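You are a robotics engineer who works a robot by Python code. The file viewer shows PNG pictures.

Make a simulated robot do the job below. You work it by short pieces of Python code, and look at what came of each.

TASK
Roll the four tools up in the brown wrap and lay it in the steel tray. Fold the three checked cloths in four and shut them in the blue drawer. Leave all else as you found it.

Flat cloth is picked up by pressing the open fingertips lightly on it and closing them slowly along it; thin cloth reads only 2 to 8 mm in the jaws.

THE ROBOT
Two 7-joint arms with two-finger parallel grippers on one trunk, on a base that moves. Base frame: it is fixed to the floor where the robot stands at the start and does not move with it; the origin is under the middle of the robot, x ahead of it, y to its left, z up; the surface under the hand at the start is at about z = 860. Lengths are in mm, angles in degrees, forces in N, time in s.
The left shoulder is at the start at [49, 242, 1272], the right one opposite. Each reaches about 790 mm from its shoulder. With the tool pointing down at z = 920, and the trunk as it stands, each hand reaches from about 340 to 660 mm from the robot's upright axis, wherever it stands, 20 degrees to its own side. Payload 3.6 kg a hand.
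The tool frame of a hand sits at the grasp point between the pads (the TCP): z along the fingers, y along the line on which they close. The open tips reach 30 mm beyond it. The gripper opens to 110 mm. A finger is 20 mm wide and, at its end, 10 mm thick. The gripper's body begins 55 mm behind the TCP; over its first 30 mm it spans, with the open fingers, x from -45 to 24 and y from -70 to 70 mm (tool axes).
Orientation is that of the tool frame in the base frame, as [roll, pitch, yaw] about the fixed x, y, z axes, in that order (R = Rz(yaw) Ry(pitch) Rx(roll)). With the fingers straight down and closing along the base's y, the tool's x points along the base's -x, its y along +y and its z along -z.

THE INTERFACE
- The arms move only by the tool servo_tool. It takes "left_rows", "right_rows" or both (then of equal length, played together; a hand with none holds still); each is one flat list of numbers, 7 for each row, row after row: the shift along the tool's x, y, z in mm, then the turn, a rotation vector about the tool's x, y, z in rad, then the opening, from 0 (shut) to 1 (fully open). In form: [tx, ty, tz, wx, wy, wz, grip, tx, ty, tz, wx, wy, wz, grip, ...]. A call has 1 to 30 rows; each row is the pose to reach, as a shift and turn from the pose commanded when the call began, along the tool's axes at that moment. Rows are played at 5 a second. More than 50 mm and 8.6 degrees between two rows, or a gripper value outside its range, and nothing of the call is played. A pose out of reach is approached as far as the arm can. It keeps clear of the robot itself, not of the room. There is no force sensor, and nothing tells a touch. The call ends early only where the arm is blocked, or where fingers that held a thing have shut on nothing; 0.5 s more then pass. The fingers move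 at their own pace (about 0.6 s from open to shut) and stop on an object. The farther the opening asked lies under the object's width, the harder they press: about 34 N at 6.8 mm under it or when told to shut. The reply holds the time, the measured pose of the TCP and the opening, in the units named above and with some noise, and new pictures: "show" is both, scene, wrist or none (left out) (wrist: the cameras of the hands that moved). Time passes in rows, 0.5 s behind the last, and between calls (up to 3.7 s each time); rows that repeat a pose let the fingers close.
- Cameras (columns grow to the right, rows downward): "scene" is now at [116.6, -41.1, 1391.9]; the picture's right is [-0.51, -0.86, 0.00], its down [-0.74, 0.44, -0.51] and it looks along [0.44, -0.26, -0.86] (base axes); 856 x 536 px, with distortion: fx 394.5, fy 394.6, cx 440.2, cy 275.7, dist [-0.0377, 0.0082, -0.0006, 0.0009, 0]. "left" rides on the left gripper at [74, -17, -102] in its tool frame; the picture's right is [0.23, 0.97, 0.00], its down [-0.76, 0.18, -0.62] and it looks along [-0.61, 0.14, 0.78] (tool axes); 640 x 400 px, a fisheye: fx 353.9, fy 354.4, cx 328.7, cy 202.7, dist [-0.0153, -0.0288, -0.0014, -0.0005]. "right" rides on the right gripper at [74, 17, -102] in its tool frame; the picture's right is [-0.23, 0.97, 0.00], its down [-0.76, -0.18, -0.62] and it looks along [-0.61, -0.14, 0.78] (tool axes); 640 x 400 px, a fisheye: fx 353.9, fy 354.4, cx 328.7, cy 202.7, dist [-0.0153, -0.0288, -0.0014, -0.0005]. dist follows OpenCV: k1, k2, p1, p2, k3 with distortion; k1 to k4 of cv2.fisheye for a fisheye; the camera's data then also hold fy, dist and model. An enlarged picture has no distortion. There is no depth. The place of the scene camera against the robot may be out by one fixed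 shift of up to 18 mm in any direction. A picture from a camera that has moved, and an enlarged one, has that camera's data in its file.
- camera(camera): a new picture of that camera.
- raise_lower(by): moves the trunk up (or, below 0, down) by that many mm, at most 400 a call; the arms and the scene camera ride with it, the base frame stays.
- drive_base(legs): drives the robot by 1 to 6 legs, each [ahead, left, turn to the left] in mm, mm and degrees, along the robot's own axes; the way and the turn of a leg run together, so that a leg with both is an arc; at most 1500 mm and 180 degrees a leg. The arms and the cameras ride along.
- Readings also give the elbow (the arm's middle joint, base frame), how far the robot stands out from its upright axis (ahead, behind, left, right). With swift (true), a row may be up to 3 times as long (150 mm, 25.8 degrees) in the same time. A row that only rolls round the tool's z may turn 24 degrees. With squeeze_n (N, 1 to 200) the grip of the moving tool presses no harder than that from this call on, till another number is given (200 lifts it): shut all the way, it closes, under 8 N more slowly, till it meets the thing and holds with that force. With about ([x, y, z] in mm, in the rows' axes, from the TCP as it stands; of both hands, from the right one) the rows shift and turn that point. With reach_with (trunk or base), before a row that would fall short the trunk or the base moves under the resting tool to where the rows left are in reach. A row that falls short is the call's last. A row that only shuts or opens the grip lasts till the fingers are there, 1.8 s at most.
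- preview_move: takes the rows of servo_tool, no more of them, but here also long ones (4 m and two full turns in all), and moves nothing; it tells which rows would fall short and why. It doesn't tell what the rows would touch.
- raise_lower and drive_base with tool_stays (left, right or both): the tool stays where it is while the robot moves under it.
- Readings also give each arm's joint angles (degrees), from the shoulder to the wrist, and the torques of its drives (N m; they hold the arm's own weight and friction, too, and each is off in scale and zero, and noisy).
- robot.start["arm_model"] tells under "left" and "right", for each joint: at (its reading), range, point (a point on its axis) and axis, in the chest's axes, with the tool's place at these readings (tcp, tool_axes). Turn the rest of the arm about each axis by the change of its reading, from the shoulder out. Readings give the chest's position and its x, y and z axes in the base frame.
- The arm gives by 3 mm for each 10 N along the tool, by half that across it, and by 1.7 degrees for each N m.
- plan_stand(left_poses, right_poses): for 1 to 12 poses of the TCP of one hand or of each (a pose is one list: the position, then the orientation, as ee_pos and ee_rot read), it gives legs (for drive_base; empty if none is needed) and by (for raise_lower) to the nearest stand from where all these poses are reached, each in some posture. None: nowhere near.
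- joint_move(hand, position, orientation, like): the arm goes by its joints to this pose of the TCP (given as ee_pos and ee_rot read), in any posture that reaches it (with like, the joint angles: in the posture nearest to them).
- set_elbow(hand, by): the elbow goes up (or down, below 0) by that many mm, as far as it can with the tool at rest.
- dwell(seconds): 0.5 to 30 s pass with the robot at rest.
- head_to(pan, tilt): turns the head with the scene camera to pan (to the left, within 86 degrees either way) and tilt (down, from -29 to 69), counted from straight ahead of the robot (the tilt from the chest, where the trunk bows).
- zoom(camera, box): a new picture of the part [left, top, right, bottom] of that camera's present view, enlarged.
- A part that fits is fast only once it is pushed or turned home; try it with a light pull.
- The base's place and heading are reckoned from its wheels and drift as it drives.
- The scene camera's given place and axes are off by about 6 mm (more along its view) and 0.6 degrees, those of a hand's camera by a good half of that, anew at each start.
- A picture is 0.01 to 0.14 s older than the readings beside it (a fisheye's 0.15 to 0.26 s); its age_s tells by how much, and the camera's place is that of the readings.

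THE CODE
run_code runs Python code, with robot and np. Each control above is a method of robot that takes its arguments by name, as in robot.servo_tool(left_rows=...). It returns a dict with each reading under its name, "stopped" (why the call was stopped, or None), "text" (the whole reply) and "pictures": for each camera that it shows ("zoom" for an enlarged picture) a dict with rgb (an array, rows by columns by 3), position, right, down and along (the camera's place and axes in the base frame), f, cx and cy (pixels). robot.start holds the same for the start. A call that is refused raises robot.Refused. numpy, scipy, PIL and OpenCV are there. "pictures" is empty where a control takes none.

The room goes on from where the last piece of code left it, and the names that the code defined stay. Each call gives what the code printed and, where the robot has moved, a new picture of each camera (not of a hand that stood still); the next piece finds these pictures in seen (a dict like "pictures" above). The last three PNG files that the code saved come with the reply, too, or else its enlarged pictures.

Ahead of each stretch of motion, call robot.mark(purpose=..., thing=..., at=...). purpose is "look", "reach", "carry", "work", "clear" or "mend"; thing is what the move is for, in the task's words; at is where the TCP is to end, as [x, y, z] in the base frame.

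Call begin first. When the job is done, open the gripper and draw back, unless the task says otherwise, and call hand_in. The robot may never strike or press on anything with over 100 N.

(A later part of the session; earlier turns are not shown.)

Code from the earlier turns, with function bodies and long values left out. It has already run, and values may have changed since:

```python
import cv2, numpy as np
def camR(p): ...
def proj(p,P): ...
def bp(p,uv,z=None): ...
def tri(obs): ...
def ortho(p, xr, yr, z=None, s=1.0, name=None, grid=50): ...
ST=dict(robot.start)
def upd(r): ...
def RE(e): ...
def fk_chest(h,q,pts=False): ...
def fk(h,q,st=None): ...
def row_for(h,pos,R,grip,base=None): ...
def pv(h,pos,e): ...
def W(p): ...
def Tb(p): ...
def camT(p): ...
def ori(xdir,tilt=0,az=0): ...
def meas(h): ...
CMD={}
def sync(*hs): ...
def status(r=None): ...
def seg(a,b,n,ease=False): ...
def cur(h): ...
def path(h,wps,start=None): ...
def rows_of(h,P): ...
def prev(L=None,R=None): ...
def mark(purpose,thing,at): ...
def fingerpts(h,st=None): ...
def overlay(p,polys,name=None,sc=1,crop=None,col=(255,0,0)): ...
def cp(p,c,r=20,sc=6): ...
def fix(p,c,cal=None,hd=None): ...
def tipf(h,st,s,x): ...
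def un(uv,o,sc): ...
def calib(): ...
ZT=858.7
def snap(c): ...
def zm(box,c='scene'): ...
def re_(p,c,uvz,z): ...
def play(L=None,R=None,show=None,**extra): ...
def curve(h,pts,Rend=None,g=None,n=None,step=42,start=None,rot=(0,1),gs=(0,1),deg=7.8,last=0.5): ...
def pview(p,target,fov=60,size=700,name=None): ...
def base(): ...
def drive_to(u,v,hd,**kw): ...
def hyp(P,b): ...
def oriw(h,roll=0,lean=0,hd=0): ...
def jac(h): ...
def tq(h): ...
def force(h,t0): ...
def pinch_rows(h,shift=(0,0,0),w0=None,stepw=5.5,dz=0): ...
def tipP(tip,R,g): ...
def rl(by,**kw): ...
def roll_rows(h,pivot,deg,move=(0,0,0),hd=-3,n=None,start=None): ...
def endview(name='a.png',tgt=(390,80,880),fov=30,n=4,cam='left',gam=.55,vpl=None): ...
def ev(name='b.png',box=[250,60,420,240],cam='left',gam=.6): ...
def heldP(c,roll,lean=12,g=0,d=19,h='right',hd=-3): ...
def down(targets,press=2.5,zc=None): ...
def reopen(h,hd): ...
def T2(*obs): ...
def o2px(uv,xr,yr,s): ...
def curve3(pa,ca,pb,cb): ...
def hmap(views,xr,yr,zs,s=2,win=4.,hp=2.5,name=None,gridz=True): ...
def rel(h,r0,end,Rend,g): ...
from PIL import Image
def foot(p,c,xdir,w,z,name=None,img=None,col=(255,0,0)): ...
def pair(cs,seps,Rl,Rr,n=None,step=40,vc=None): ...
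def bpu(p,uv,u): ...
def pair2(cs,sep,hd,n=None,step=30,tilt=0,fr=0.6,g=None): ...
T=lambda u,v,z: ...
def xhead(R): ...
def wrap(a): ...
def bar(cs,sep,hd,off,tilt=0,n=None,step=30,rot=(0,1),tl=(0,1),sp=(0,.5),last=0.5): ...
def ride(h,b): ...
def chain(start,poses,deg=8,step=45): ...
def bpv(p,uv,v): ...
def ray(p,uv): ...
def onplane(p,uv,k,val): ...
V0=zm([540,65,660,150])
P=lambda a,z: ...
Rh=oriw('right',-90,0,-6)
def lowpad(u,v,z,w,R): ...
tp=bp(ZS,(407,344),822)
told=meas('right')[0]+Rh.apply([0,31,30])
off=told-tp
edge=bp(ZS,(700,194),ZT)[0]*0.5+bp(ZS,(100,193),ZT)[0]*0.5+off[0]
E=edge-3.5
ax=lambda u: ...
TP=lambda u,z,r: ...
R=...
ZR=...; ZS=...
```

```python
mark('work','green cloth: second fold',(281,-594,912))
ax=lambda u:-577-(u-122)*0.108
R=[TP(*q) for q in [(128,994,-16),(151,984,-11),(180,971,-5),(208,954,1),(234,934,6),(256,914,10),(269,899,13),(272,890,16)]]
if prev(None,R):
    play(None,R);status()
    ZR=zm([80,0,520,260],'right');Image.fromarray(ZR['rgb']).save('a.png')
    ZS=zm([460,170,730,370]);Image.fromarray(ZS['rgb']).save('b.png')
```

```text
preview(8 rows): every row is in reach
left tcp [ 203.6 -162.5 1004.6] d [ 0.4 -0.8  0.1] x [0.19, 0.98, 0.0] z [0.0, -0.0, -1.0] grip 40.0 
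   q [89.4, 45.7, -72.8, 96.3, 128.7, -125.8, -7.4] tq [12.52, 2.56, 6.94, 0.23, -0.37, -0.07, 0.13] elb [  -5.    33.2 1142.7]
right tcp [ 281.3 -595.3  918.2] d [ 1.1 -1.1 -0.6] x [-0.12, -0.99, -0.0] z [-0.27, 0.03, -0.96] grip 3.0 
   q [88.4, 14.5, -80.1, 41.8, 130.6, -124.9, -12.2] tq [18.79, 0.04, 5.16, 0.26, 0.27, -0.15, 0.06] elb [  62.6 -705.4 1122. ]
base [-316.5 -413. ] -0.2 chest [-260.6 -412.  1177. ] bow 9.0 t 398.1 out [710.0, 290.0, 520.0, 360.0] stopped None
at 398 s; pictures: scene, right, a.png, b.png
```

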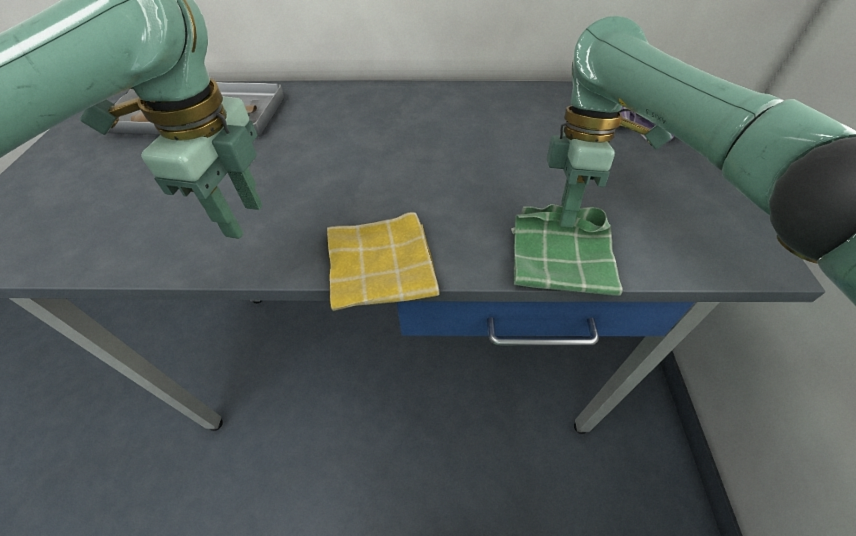

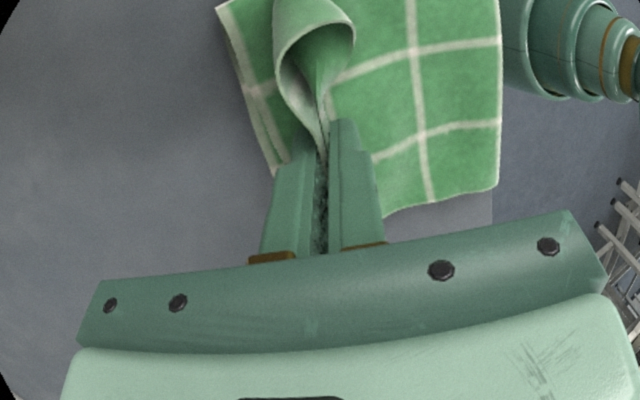

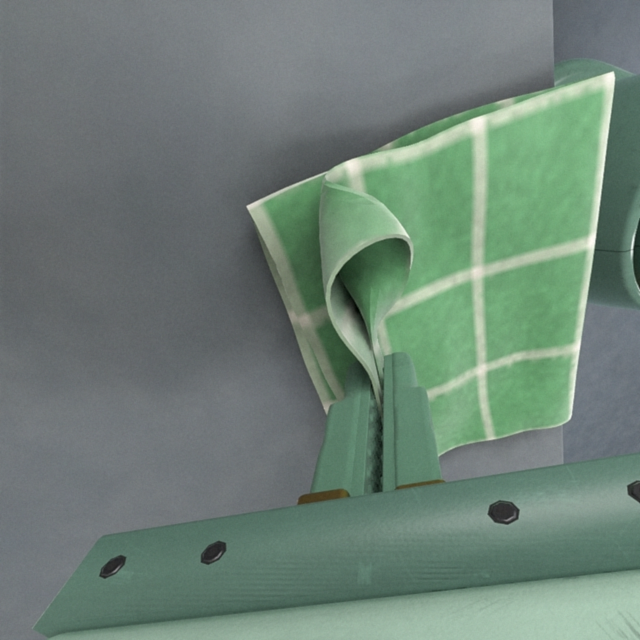

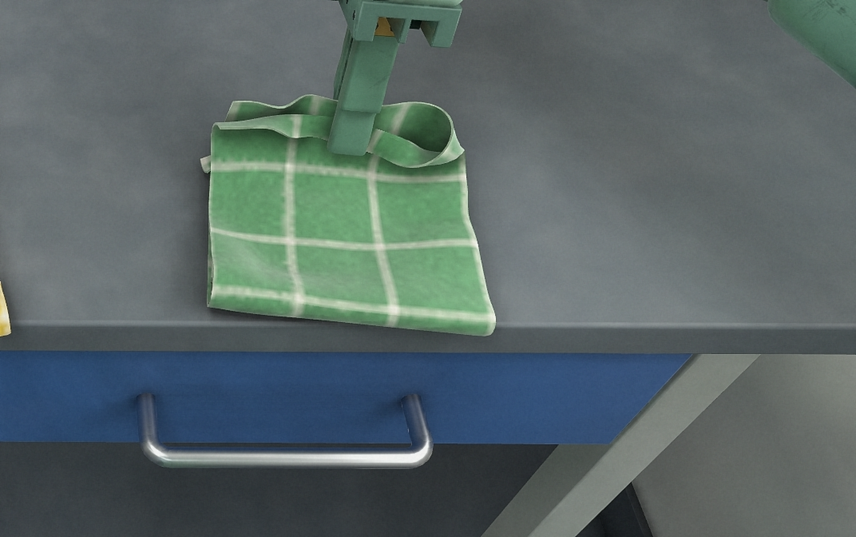

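```python
print('lower crease corner',bp(ZR,(247,207),ZT+8).round(0),'lower r2 end',bp(ZR,(291,321),ZT+4).round(0))
print('crease R',T2((ZR,(613,73)),(ZS,(492,333))),'crease L',T2((ZR,(569,422)),(ZS,(208,305))))
print('c4 r2',T2((ZR,(477,272)),(ZS,(379,246))),'c4 r1',T2((ZR,(482,370)),(ZS,(291,240))),'c3 r2',T2((ZR,(590,243)),(ZS,(393,315))))
```

```text
lower crease corner [ 292. -664.  867.] lower r2 end [ 297. -623.  863.]
crease R ([156.0, -655.1, 872.2], np.float64(0.1)) crease L ([175.9, -507.4, 874.9], np.float64(2.9))
c4 r2 ([216.4, -610.6, 870.6], np.float64(0.0)) c4 r1 ([222.1, -562.6, 869.7], np.float64(0.1)) c3 r2 ([165.9, -603.8, 875.7], np.float64(1.1))
at 398 s; pictures: none, as the robot has not moved
```

```python
mark('work','green cloth: second fold',(254,-591,892))
R=[TP(264,882,16),TP(258,873,16),TP(257,866,16),TP(257,862.7,16),TP(251,862.7,16),TP(245,862.7,16)]
if prev(None,R): play(None,R)
print(meas('right')[0]-CMD['right'][0])
Rf=oriw('right',16,0,-7);yv=Rf.apply([0,1,0]);yv*=np.sign(yv[0]);t0=np.array([247,ax(247),876.])
mark('clear','green cloth',(250,-640,1000))
R=[tipP(t0,Rf,0),tipP(t0+yv*5+[0,0,5],Rf,14/110),tipP(t0+yv*13+[0,0,10],oriw('right',13,0,-7),30/110)]
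R+=[(TP(u,z,r)[0],TP(u,z,r)[1],36/110) for u,z,r in [(278,883,8),(296,882,3),(308,890,0)]]
R+=curve('right',[(310,-605,975),(260,-690,1005)],oriw('right',0,0,-7),g=36,start=R[-1])
if prev(None,R):
    play(None,R);status()
    ZR=zm([80,0,520,260],'right');Image.fromarray(ZR['rgb']).save('a.png')
    ZS=zm([460,170,690,340]);Image.fromarray(ZS['rgb']).save('b.png')
```

```text
preview(6 rows): every row is in reach
[ 1.3 -0.2  1.2]
preview(11 rows): every row is in reach
left tcp [ 203.6 -162.4 1004.4] d [ 0.4 -0.7 -0.1] x [0.19, 0.98, -0.0] z [0.0, -0.0, -1.0] grip 40.0 
   q [89.4, 45.7, -72.7, 96.3, 128.7, -125.8, -7.4] tq [13.75, 2.38, 6.33, 0.28, -0.37, -0.17, 0.26] elb [  -5.    33.2 1142.7]
right tcp [ 260.8 -690.  1004.7] d [ 0.8  0.  -0.3] x [-0.12, -0.99, -0.0] z [0.0, 0.0, -1.0] grip 35.8 
   q [93.4, 40.5, -76.8, 77.9, 125.7, -121.8, -4.8] tq [17.44, 0.47, 7.17, -0.55, 0.04, -0.18, 0.02] elb [  13.1 -836.2 1155.9]
base [-316.5 -413. ] -0.2 chest [-260.5 -412.  1177. ] bow 9.0 t 402.6 out [640.0, 290.0, 520.0, 500.0] stopped None
at 403 s; pictures: scene, right, a.png, b.png
```

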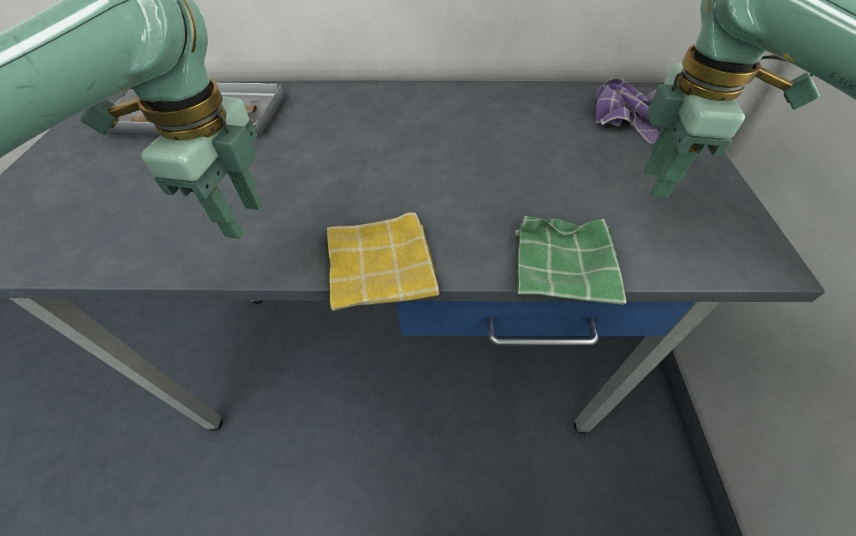

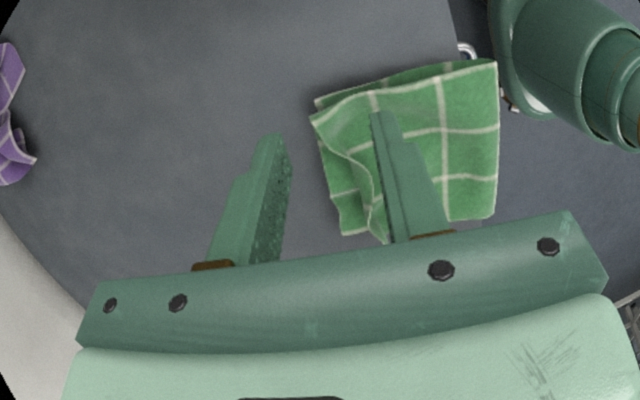

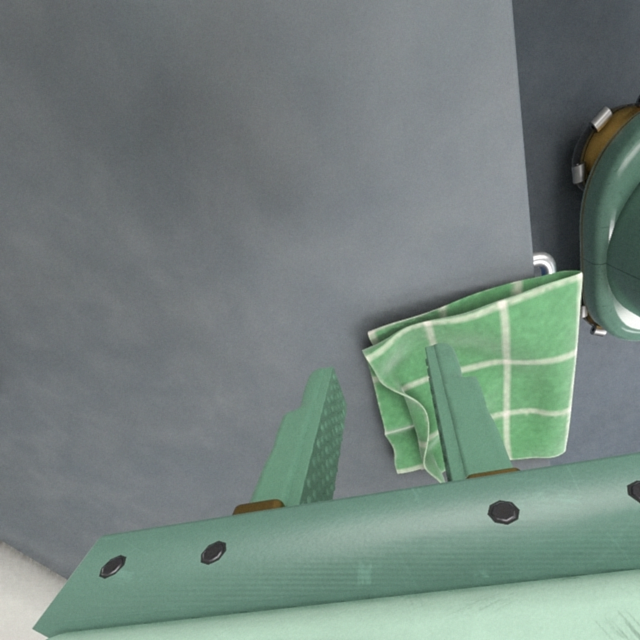

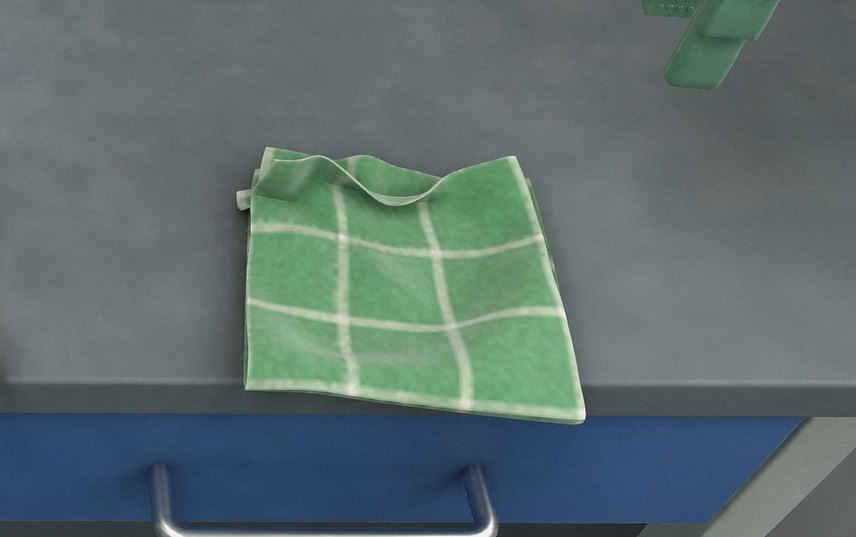

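```python
status()
import inspect
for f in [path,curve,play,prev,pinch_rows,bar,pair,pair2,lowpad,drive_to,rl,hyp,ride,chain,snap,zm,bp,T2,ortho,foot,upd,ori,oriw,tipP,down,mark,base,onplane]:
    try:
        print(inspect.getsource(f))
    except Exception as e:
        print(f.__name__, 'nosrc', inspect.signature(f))
```

```text
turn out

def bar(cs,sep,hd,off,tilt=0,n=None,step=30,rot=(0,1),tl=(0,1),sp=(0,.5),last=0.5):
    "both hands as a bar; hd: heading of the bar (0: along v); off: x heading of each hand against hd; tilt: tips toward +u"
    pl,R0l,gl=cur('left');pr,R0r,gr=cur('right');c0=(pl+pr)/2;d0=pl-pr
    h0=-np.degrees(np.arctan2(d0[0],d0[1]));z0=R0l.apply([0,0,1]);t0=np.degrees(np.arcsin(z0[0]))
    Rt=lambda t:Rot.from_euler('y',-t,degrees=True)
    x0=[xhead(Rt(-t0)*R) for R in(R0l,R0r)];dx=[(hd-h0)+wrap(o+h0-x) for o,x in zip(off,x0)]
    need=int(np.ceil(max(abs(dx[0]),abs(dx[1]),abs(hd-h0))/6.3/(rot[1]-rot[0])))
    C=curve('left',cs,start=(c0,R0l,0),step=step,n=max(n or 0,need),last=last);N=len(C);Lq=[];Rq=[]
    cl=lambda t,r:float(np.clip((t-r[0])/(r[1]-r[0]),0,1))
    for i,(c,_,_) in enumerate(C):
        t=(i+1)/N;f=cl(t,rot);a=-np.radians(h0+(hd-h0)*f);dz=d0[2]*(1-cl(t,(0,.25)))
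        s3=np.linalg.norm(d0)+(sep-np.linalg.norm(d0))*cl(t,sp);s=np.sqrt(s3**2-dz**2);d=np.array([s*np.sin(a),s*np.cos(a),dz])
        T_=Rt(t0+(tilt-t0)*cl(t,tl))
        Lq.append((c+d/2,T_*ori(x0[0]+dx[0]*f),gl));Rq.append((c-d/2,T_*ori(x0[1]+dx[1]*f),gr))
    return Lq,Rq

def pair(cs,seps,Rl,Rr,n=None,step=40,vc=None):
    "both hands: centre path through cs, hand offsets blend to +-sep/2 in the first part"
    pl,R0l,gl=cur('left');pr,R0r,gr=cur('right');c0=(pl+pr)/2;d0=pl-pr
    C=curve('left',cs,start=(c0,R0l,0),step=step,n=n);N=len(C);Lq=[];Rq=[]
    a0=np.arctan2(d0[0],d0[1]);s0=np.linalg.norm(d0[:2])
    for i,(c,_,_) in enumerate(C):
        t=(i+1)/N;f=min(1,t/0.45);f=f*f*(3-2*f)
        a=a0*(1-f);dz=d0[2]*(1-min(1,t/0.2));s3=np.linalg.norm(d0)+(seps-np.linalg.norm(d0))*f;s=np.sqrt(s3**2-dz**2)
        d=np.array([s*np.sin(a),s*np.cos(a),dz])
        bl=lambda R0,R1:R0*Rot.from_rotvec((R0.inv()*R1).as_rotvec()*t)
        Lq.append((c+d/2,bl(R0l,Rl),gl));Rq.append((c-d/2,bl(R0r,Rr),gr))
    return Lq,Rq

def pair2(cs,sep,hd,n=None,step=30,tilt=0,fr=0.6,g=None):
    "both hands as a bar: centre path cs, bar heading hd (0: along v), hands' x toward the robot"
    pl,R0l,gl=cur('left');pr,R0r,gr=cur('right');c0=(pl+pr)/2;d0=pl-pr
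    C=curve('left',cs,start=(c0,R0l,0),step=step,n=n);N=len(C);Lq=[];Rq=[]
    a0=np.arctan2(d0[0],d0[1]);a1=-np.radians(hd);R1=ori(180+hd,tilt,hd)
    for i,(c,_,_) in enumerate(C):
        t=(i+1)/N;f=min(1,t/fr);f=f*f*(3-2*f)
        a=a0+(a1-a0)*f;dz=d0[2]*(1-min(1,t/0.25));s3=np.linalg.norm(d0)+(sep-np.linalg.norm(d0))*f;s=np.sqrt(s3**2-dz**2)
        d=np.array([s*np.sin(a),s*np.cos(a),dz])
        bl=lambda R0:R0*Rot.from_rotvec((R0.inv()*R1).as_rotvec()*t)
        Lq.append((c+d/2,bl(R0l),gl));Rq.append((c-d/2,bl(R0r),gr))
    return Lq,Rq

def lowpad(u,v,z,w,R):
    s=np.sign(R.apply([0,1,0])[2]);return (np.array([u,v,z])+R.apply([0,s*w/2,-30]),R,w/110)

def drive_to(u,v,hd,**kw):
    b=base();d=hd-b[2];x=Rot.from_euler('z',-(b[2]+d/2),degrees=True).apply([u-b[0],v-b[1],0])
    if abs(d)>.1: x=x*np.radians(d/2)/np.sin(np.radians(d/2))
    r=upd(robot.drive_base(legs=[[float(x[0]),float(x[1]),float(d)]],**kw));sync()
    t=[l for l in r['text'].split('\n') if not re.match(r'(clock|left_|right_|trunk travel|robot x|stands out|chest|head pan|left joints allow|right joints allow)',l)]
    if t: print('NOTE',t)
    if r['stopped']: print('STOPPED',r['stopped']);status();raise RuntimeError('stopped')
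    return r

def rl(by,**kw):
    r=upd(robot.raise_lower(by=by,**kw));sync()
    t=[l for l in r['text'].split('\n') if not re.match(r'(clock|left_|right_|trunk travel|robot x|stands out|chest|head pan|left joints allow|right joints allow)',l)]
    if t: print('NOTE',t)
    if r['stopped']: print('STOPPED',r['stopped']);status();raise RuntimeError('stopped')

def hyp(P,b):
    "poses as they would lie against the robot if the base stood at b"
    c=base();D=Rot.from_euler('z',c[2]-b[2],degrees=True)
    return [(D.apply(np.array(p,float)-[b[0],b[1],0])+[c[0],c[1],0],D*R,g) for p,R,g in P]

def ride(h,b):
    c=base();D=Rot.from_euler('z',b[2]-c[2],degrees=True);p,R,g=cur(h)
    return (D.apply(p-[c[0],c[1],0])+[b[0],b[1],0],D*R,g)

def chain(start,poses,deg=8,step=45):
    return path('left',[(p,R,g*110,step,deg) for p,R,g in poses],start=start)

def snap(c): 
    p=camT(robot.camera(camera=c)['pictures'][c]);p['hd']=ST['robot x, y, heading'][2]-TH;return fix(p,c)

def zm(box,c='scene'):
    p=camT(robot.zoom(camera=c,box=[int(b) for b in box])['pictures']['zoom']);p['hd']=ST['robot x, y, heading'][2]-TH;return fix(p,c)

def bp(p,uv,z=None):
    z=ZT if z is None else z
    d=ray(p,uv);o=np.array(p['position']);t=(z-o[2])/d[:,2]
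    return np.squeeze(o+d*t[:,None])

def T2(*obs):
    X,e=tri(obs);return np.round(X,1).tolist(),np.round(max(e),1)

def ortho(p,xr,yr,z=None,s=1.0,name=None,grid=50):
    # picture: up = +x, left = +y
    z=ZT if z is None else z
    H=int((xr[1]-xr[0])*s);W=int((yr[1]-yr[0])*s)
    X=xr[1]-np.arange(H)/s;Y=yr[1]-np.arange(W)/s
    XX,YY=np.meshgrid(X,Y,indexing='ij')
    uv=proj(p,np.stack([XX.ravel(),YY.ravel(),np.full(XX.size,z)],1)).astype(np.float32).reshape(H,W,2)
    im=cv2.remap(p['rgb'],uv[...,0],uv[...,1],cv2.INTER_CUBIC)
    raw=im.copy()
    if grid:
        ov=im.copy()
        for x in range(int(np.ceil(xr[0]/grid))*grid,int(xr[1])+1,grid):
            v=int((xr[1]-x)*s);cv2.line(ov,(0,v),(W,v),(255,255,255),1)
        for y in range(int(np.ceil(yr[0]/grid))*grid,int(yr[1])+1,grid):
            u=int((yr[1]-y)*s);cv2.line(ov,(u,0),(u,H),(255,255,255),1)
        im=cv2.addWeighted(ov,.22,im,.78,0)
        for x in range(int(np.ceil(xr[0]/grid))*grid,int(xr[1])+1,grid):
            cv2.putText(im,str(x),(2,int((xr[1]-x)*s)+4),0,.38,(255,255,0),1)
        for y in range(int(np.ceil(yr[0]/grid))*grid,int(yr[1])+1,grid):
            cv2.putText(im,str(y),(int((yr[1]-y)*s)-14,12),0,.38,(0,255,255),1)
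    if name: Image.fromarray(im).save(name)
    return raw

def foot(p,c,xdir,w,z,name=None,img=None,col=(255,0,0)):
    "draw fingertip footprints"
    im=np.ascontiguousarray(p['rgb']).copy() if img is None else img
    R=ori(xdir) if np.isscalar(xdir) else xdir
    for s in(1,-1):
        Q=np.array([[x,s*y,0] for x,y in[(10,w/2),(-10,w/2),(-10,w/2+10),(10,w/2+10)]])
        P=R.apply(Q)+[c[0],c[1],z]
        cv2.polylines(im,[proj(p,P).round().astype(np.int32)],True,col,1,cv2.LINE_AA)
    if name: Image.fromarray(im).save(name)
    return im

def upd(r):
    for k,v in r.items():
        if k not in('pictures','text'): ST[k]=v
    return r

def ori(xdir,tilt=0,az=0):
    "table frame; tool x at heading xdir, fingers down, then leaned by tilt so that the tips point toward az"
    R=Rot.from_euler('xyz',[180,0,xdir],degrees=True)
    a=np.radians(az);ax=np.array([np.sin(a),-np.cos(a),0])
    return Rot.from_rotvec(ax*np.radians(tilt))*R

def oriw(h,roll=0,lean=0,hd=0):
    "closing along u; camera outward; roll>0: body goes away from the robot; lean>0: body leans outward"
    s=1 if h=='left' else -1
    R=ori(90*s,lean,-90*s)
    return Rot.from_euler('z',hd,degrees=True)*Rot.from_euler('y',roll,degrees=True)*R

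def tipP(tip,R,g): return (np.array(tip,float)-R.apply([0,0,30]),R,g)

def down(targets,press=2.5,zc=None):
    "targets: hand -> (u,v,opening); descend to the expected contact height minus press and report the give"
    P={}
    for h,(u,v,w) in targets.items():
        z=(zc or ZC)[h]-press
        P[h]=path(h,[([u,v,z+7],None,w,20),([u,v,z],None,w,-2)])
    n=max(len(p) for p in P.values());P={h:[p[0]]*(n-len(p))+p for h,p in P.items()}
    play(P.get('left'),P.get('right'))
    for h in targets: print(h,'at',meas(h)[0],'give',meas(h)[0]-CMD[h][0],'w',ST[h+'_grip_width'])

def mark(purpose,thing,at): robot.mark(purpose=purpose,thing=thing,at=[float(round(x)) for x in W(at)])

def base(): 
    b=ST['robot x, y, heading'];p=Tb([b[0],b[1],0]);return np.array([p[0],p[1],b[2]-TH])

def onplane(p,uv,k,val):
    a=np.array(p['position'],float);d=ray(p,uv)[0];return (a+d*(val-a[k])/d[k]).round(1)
at 403 s; pictures: none, as the robot has not moved
```

```python
status()
S=snap('scene');Image.fromarray(S['rgb']).save('s.png')
print(proj(S,np.array([[620,-820,ZT]])))
```

```text
left tcp [ 203.6 -162.4 1004.4] d [ 0.4 -0.7 -0.1] x [0.19, 0.98, -0.0] z [0.0, -0.0, -1.0] grip 40.0 
   q [89.4, 45.7, -72.7, 96.3, 128.7, -125.8, -7.4] tq [13.75, 2.38, 6.33, 0.28, -0.37, -0.17, 0.26] elb [  -5.    33.2 1142.7]
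right tcp [ 260.8 -690.  1004.7] d [ 0.8  0.  -0.3] x [-0.12, -0.99, -0.0] z [0.0, 0.0, -1.0] grip 35.8 
   q [93.4, 40.5, -76.8, 77.9, 125.7, -121.8, -4.8] tq [17.44, 0.47, 7.17, -0.55, 0.04, -0.18, 0.02] elb [  13.1 -836.2 1155.9]
base [-316.5 -413. ] -0.2 chest [-260.5 -412.  1177. ] bow 9.0 t 402.6 out [640.0, 290.0, 520.0, 500.0] stopped None
[[630.8 119.8]]
at 403 s; pictures: s.png
```

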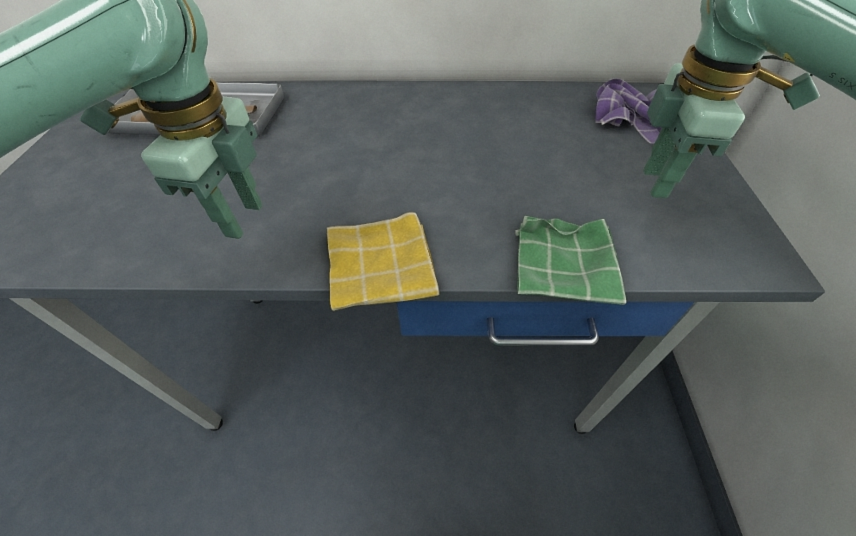

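```python
V1=zm([575,65,695,155]);Image.fromarray(V1['rgb']).save('v1.png');Image.fromarray(V0['rgb']).save('v0.png')
print(V0['position'],V1['position'],V0['rgb'].shape,V1['rgb'].shape)
Rr=snap('right');Image.fromarray(Rr['rgb']).save('r.png')
```

```text
[-154.  -487.4 1313. ] [-150.6 -401.5 1313.8] (537, 856, 3) (537, 856, 3)
at 403 s; pictures: v1.png, v0.png, r.png
```

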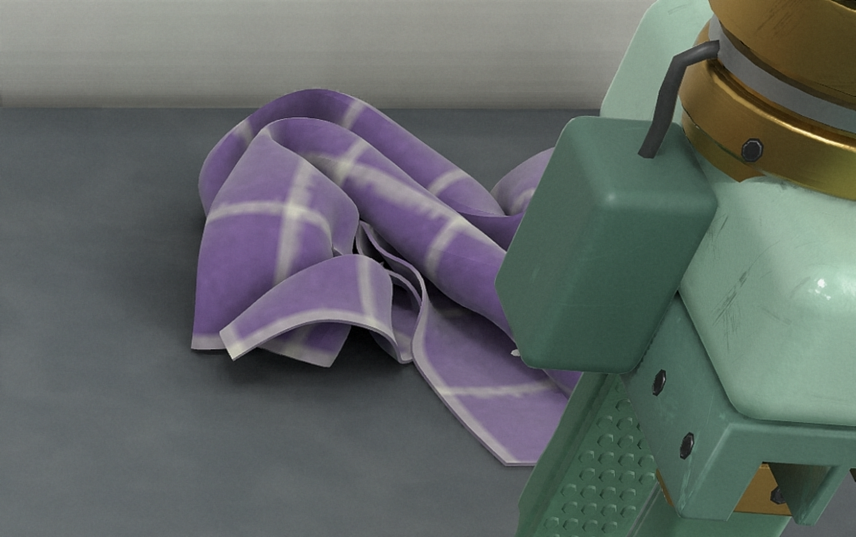

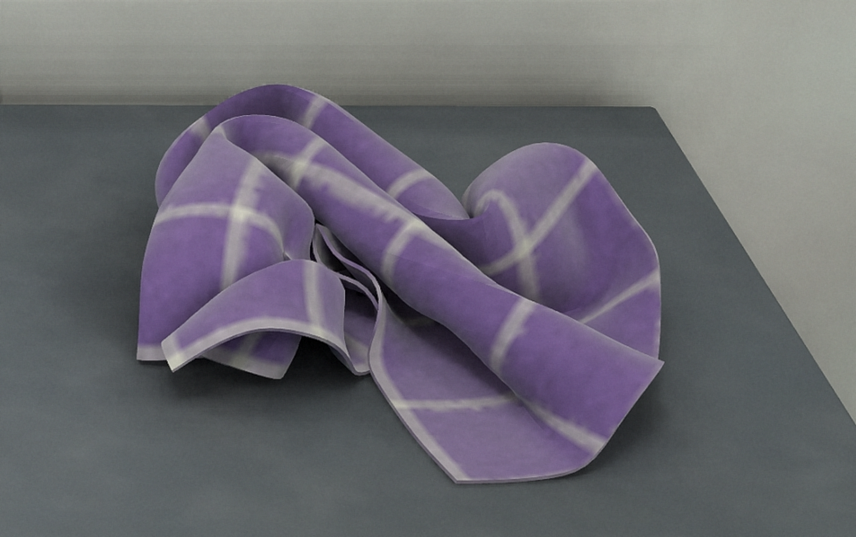

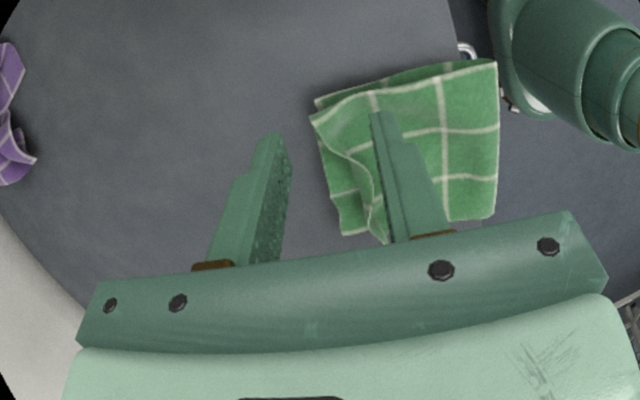

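```python
print('A',bp(V0,(457,482)),bp(V1,(505,464)),T2((V0,(457,482)),(V1,(505,464))))
print('W',T2((V0,(173,371)),(V1,(233,360))))
print('W2',T2((V0,(161,344)),(V1,(220,333))))
print('W hem',T2((V0,(322,333)),(V1,(372,321))))
print('W top',T2((V0,(312,262)),(V1,(361,256))))
print('B',bp(V0,(138,359)),T2((V0,(138,359)),(V1,(193,349))))
print('A hem',bp(V0,(397,405)),T2((V0,(397,405)),(V1,(440,392))))
print('A other',bp(V0,(600,452)), bp(V0,(540,478)), bp(V0,(662,362)))
print('under', bp(V0,(280,378)),bp(V0,(365,373)))
ortho(V0,(480,780),(-940,-660),s=2.5,name='o0.png');
```

```text
A [ 535.4 -826.1  858.7] [ 534.  -830.1  858.7] ([500.6, -809.1, 881.3], np.float64(0.3))
W ([540.3, -725.2, 894.9], np.float64(0.3))
W2 ([552.5, -723.2, 897.3], np.float64(0.1))
W hem ([554.4, -774.2, 900.1], np.float64(0.1))
W top ([575.1, -772.3, 912.0], np.float64(0.2))
B [ 608.8 -735.3  858.7] ([562.8, -720.4, 885.6], np.float64(0.4))
A hem [ 580.2 -817.8  858.7] ([541.5, -800.4, 882.2], np.float64(0.4))
A other [ 552.3 -878.2  858.7] [ 537.6 -854.   858.7] [ 606.4 -916.2  858.7]
under [ 596.8 -781.8  858.7] [ 599.8 -811.7  858.7]
at 403 s; pictures: o0.png
```

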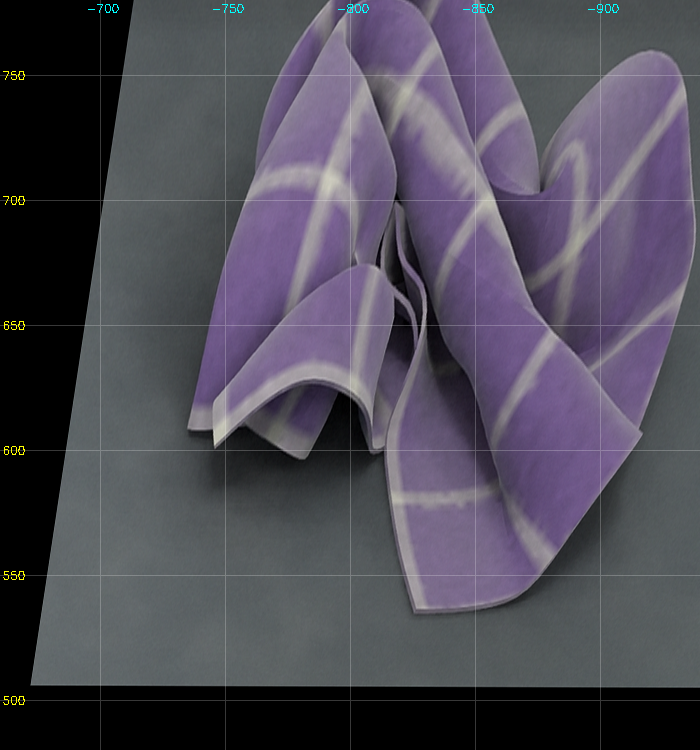

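```python
for b in [(-60,-580,-15),(-60,-600,-20),(-45,-600,-15)]:
    print(b)
    Lq=hyp([(np.array([585,-765,960.]),ori(196),.4),(np.array([585,-765,890.]),ori(196),.4),(np.array([530,-680,920.]),ori(180),.4)],b)
    Rq=hyp([(np.array([565,-830,960.]),ori(-79),.4),(np.array([565,-830,887.]),ori(-79),.4)],b)
    prev(Lq,None);prev(None,Rq)
```

```text
(-60, -580, -15)
preview(3 rows): left hand would fall short: row 1, 2, 3 (row 1: the arm is stretched; short by 59.0 mm and 24.0 degrees; another posture of the arm reaches the last pose)
preview(2 rows): right hand would fall short: row 1, 2 (row 1: the arm is stretched; short by 19.0 mm and 3.0 degrees; the last pose is in reach with the trunk moved by -150.0 mm)
(-60, -600, -20)
preview(3 rows): left hand would fall short: row 1, 2 (row 1: the arm is stretched; short by 14.0 mm and 7.0 degrees; another posture of the arm reaches the last pose)
preview(2 rows): right hand would fall short: row 1, 2 (row 1: the arm is stretched; short by 56.0 mm and 7.0 degrees; the last pose is in reach with the trunk moved by -100.0 mm)
(-45, -600, -15)
preview(3 rows): left hand would fall short: row 1, 2 (row 1: the arm is stretched; short by 28.0 mm and 12.0 degrees; another posture of the arm reaches the last pose)
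preview(2 rows): right hand would fall short: row 2 (row 2: the arm is stretched; short by 25.0 mm and 0.0 degrees; the last pose is in reach with the trunk moved by -150.0 mm)
at 403 s; pictures: scene
```

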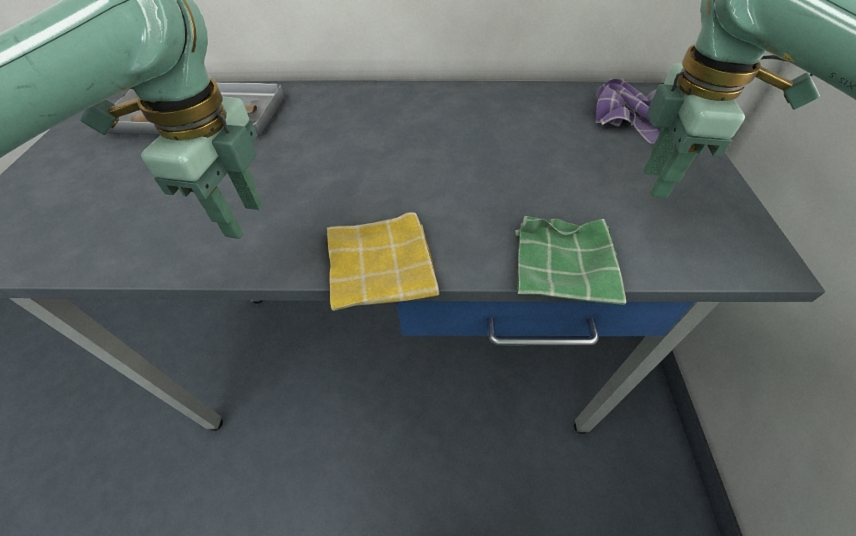

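```python
def hz(P,dz): return [(np.array(p)+[0,0,dz],R,g) for p,R,g in P]
for b in [(-35,-620,-15),(-35,-620,-10),(-35,-630,-12)]:
  for dz in (0,60):
    print(b,dz)
    Lq=hz(hyp([(np.array([575,-760,940.]),ori(196,12,-15),.4),(np.array([578,-762,890.]),ori(196,12,-15),.4),(np.array([530,-680,920.]),ori(180,12,-15),.4)],b),dz)
    Rq=hz(hyp([(np.array([565,-830,930.]),ori(-79),.4),(np.array([565,-830,887.]),ori(-79),.4)],b),dz)
    prev(Lq,None);prev(None,Rq)
```

```text
(-35, -620, -15) 0
preview(3 rows): every row is in reach
preview(2 rows): every row is in reach
(-35, -620, -15) 60
preview(3 rows): every row is in reach
preview(2 rows): every row is in reach
(-35, -620, -10) 0
preview(3 rows): every row is in reach
preview(2 rows): every row is in reach
(-35, -620, -10) 60
preview(3 rows): every row is in reach
preview(2 rows): every row is in reach
(-35, -630, -12) 0
preview(3 rows): every row is in reach
preview(2 rows): every row is in reach
(-35, -630, -12) 60
preview(3 rows): every row is in reach
preview(2 rows): every row is in reach
at 403 s; pictures: scene
```

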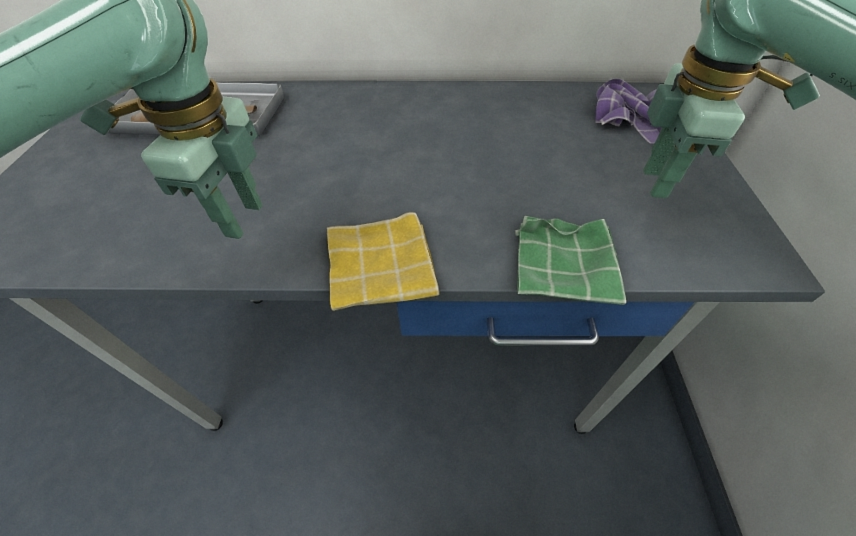

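```python
Z=zm([640,330,800,536]);Image.fromarray(Z['rgb']).save('z.png')
print(bp(S,[(668,370),(726,530)],0),bp(S,[(584,430)],0))
print(ride('right',(-35,-615,-12))[0],ride('left',(-35,-615,-12))[0])
```

```text
[[  428.9 -1231.8     0. ]
 [  -64.9 -1226.      0. ]] [ 225.1 -878.7    0. ]
[  472.7 -1004.   1005. ] [ 525.1 -475.3 1004.5]
at 403 s; pictures: z.png
```

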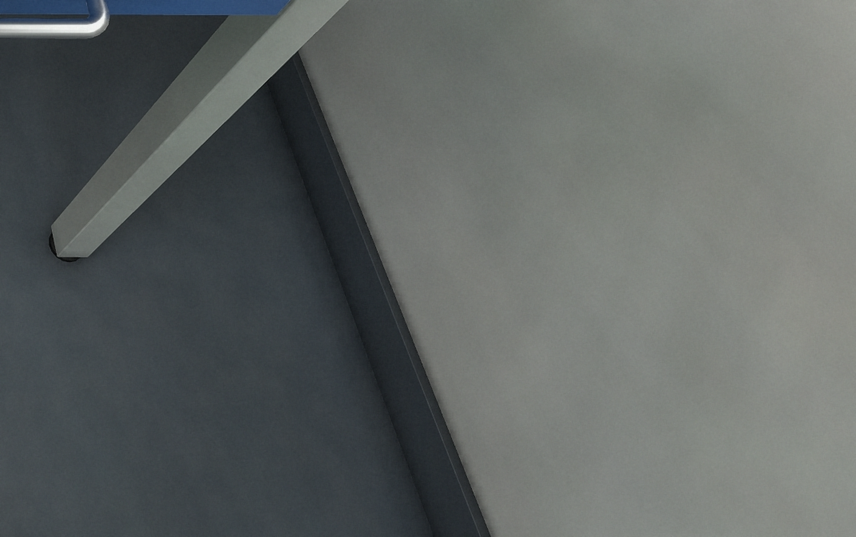

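```python
mark('reach','purple checked cloth',(473,-1004,1005))
drive_to(-38,-612,-12)
status()
S=snap('scene');Image.fromarray(S['rgb']).save('s.png')
uv=proj(S,np.array([[610,-815,ZT+15]]))[0];print(uv)
V2=zm([uv[0]-80,uv[1]-55,uv[0]+80,uv[1]+55]);Image.fromarray(V2['rgb']).save('v2.png')
```

```text
left tcp [ 520.  -474.1 1004.7] d [0. 0. 0.] x [0.39, 0.92, -0.0] z [0.0, -0.0, -1.0] grip 40.0 
   q [89.4, 45.7, -72.8, 96.3, 128.7, -125.8, -7.4] tq [12.69, 2.31, 7.2, 0.91, -0.35, -0.05, 0.2] elb [ 357.7 -239.8 1142.9]
right tcp [  465.8 -1002.3  1004.6] d [0. 0. 0.] x [-0.33, -0.94, 0.0] z [-0.0, 0.0, -1.0] grip 35.8 
   q [93.4, 40.5, -76.8, 77.6, 125.9, -121.9, -4.9] tq [16.51, 1.16, 7.19, -0.14, 0.0, -0.06, 0.03] elb [  193.2 -1092.4  1156.1]
base [ -41.1 -610.6] -12.3 chest [  13.9 -620.9 1177.1] bow 9.0 t 407.4 out [640.0, 310.0, 520.0, 500.0] stopped None
[480.8 194.2]
at 407 s; pictures: scene, right, left, s.png, v2.png
```

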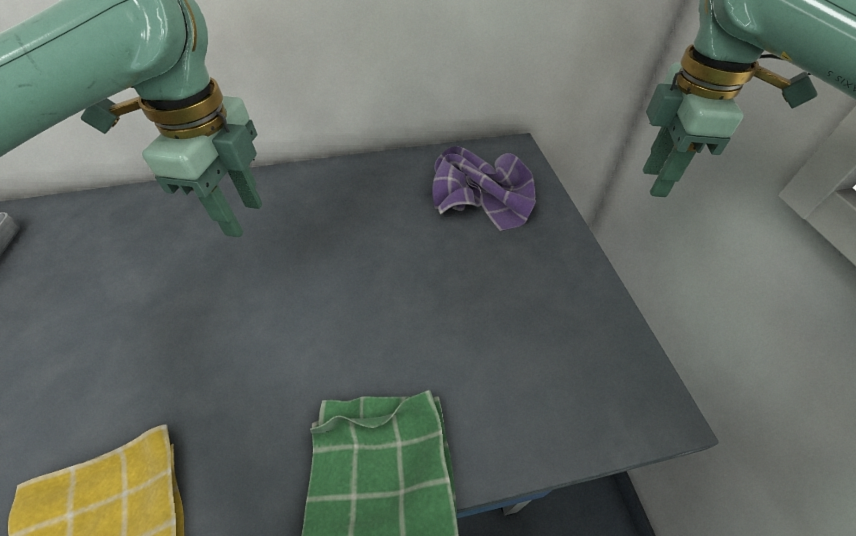

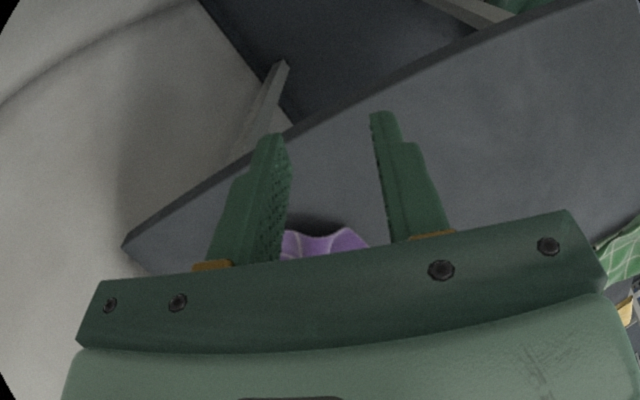

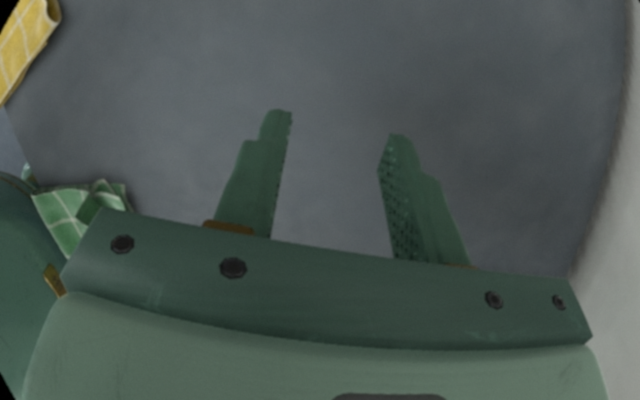

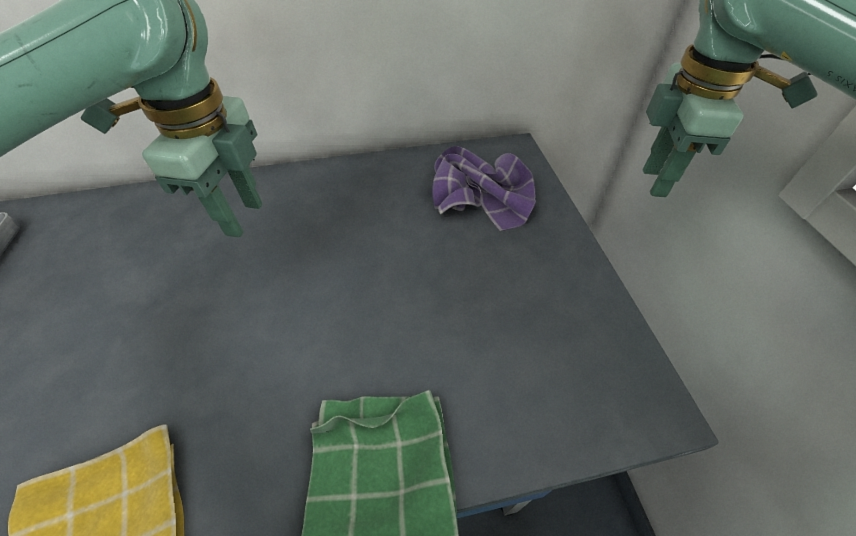

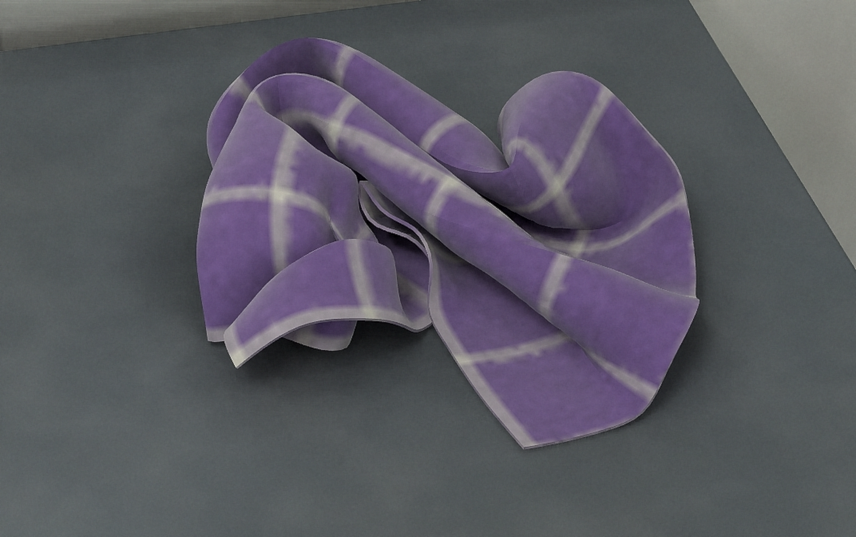

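```python
print('A',bp(V2,(523,447)),T2((V0,(457,482)),(V2,(523,447))))
print('Ah',bp(V2,(459,362)),T2((V0,(397,405)),(V2,(459,362))))
print('W',T2((V0,(173,371)),(V2,(237,367))))
print('W2',T2((V0,(161,344)),(V2,(223,336))))
print('W hem',T2((V0,(322,333)),(V2,(368,320))))
print('W top',T2((V0,(312,262)),(V2,(352,241))))
print('low',T2((V0,(365,373)),(V2,(420,331))))
print('B',bp(V2,(208,341)),T2((V0,(138,359)),(V2,(208,341))))
print('under',T2((V0,(280,378)),(V2,(346,349))))
print('D',T2((V0,(662,362)),(V2,(698,299))))
print('Ao',T2((V0,(602,450)),(V2,(656,397))))
print('ridge',T2((V0,(527,302)),(V2,(562,256))))
ortho(V2,(480,780),(-940,-660),s=2.5,name='o0.png');
```

```text
A [ 535.4 -826.2  858.7] ([535.4, -826.2, 858.7], np.float64(0.0))
Ah [ 578.9 -817.3  858.7] ([576.9, -816.4, 860.7], np.float64(0.1))
W ([580.3, -739.1, 871.2], np.float64(0.2))
W2 ([594.7, -737.5, 872.4], np.float64(0.2))
W hem ([574.8, -782.2, 888.1], np.float64(0.2))
W top ([606.8, -784.7, 894.7], np.float64(0.0))
low ([589.7, -806.7, 865.1], np.float64(0.7))
B [ 607.8 -735.3  858.7] ([606.8, -734.9, 859.7], np.float64(0.2))
under ([589.3, -779.3, 863.1], np.float64(0.4))
D ([568.4, -895.3, 881.3], np.float64(0.5))
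Ao ([540.7, -872.7, 866.8], np.float64(0.5))
ridge ([588.8, -853.0, 890.7], np.float64(0.2))
at 407 s; pictures: o0.png
```

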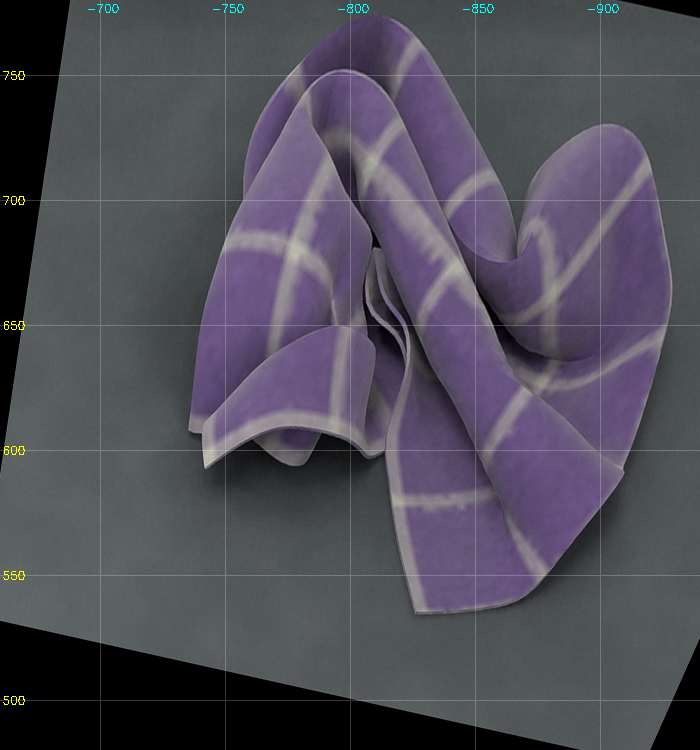

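```python
for t in (0,4,8):
    Rl=ori(180,t,0)
    L=curve('left',[tipP((570,-700,960),Rl,0)[0],tipP((587,-762,925),Rl,0)[0]],Rl,g=44)
    L+=[tipP((587,-762,ZT+1),Rl,.4)]
    print(t);prev(L,None)
for t in (0,4):
    Rl=ori(180,t,0)
    prev(hz([tipP((587,-762,925),Rl,.4),tipP((587,-762,ZT+1),Rl,.4)],60),None)
```

```text
0
preview(15 rows): left hand would fall short: row 13, 14, 15 (row 13: the arm is stretched; short by 12.0 mm and 4.0 degrees; the last pose is in reach with the trunk moved by -100.0 mm)
4
preview(16 rows): left hand would fall short: row 15, 16 (row 15: the arm is stretched; short by 16.0 mm and 6.0 degrees; the last pose is in reach with the trunk moved by -50.0 mm)
8
preview(16 rows): left hand would fall short: row 16 (row 16: joint 2 at its end (1 is at the shoulder); short by 33.0 mm and 0.0 degrees; the last pose is in reach with the trunk moved by -150.0 mm)
preview(2 rows): left hand would fall short: row 1, 2 (row 1: the arm is stretched; short by 31.0 mm and 12.0 degrees; the last pose is in reach with the trunk moved by -100.0 mm)
preview(2 rows): left hand would fall short: row 1, 2 (row 1: the arm is stretched; short by 15.0 mm and 5.0 degrees; the last pose is in reach with the trunk moved by -50.0 mm)
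at 407 s; pictures: scene
```

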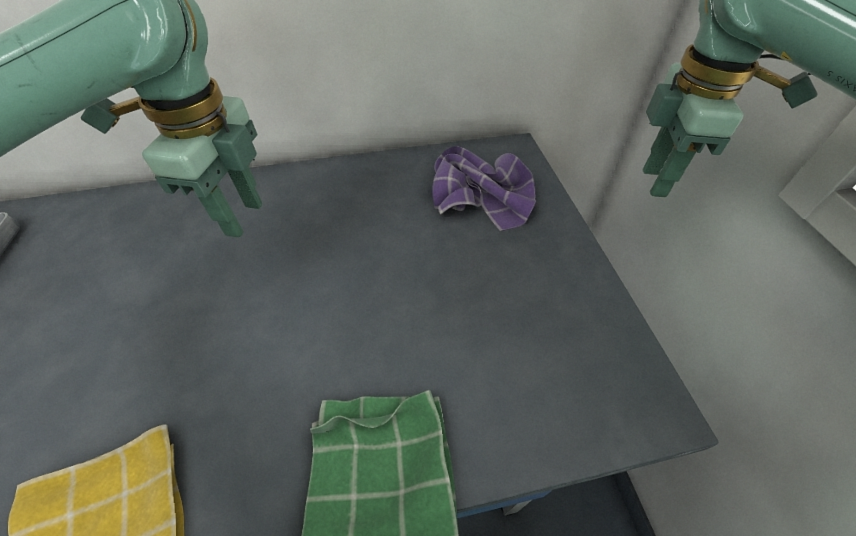

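```python
for t in (10,12,14):
  for xd in (180,):
    Rl=ori(xd,t,0)
    L=curve('left',[tipP((570,-700,950),Rl,0)[0],tipP((589,-762,915),Rl,0)[0]],Rl,g=44)
    L+=[tipP((589,-762,ZT+1),Rl,.4)]
    print(t,xd);prev(L,None)
print(robot.start['arm_model']['left'])
```

```text
10 180
preview(16 rows): every row is in reach
12 180
preview(16 rows): every row is in reach
14 180
preview(16 rows): every row is in reach
{'at': [72.34, 11.38, -87.24, 119.07, 112.2, -122.61, 148.17], 'range': [[-66.0, 170.0], [-23.0, 147.0], [-147.0, 147.0], [2.0, 144.0], [-164.0, 164.0], [-164.0, 164.0], [-172.0, 172.0]], 'point': [[19.5, 173.9, 0.2], [19.5, 242.0, 0.2], [107.0, 260.4, -27.6], [316.9, 274.9, -92.9], [318.1, 178.4, -88.5], [263.8, -8.0, -62.5], [268.4, -8.1, -117.3]], 'axis': [[0.0, -1.0, 0.0002], [0.303, 0.0002, 0.953], [-0.9343, -0.1972, 0.2971], [-0.2936, -0.0474, -0.9548], [0.277, 0.9517, -0.1324], [-0.499, 0.7347, 0.4596], [-0.0829, 0.0011, 0.9966]], 'slides': [False, False, False, False, False, False, False], 'tcp': [279.6, -8.2, -251.9], 'tool_axes': [[-0.9966, -0.0034, -0.0829], [-0.0033, 1.0, -0.0014], [0.0829, -0.0011, -0.9966]]}
at 407 s; pictures: scene
```

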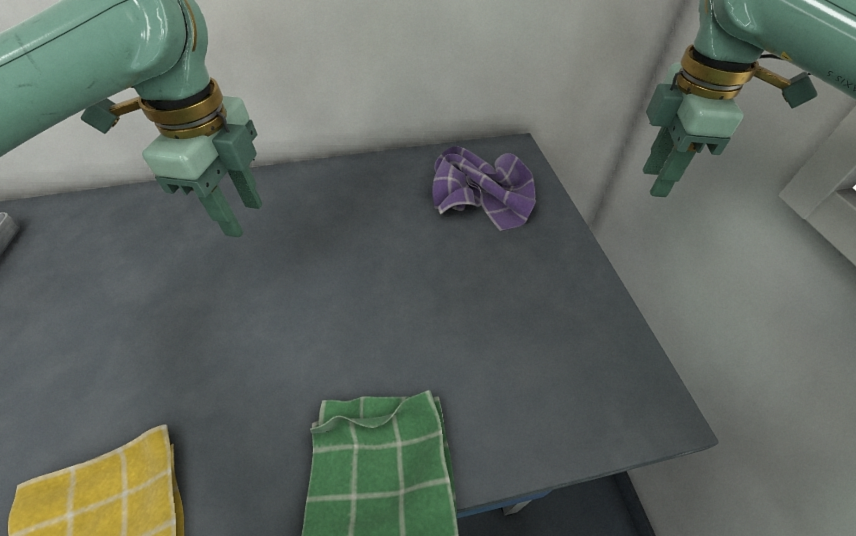

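```python
Rl=ori(180,10,0)
mark('reach','purple checked cloth',(584,-760,942))
L=curve('left',[tipP((570,-700,950),Rl,0)[0],tipP((589,-760,912),Rl,0)[0]],Rl,g=44)
play(L,None);status()
Lw=snap('left');uv=proj(Lw,np.array([[590,-765,880.]]))[0];print(uv)
LZ=zm([uv[0]-120,uv[1]-75,uv[0]+120,uv[1]+75],'left');Image.fromarray(LZ['rgb']).save('lz.png')
```

```text
left tcp [ 584.3 -759.4  940.9] d [ 0.6  0.6 -0.6] x [-0.99, -0.0, -0.17] z [0.17, 0.0, -0.99] grip 43.0 
   q [93.8, -13.9, -88.5, 25.5, 106.7, -96.6, 81.9] tq [16.36, 0.69, 3.41, 0.42, -0.37, -0.1, 0.19] elb [ 349.2 -552.5 1148. ]
right tcp [  465.9 -1002.4  1004.3] d [ 0.2 -0.1 -0.3] x [-0.33, -0.94, 0.0] z [-0.0, 0.0, -1.0] grip 35.8 
   q [93.4, 40.5, -76.8, 77.7, 125.9, -121.9, -4.8] tq [16.6, 1.1, 7.11, -0.54, 0.08, -0.04, 0.04] elb [  193.2 -1092.4  1156.1]
base [ -41.2 -610.5] -12.3 chest [  14.  -621.1 1177.1] bow 9.0 t 411.0 out [680.0, 310.0, 310.0, 500.0] stopped None
[325.7 103.2]
at 411 s; pictures: scene, left, lz.png
```

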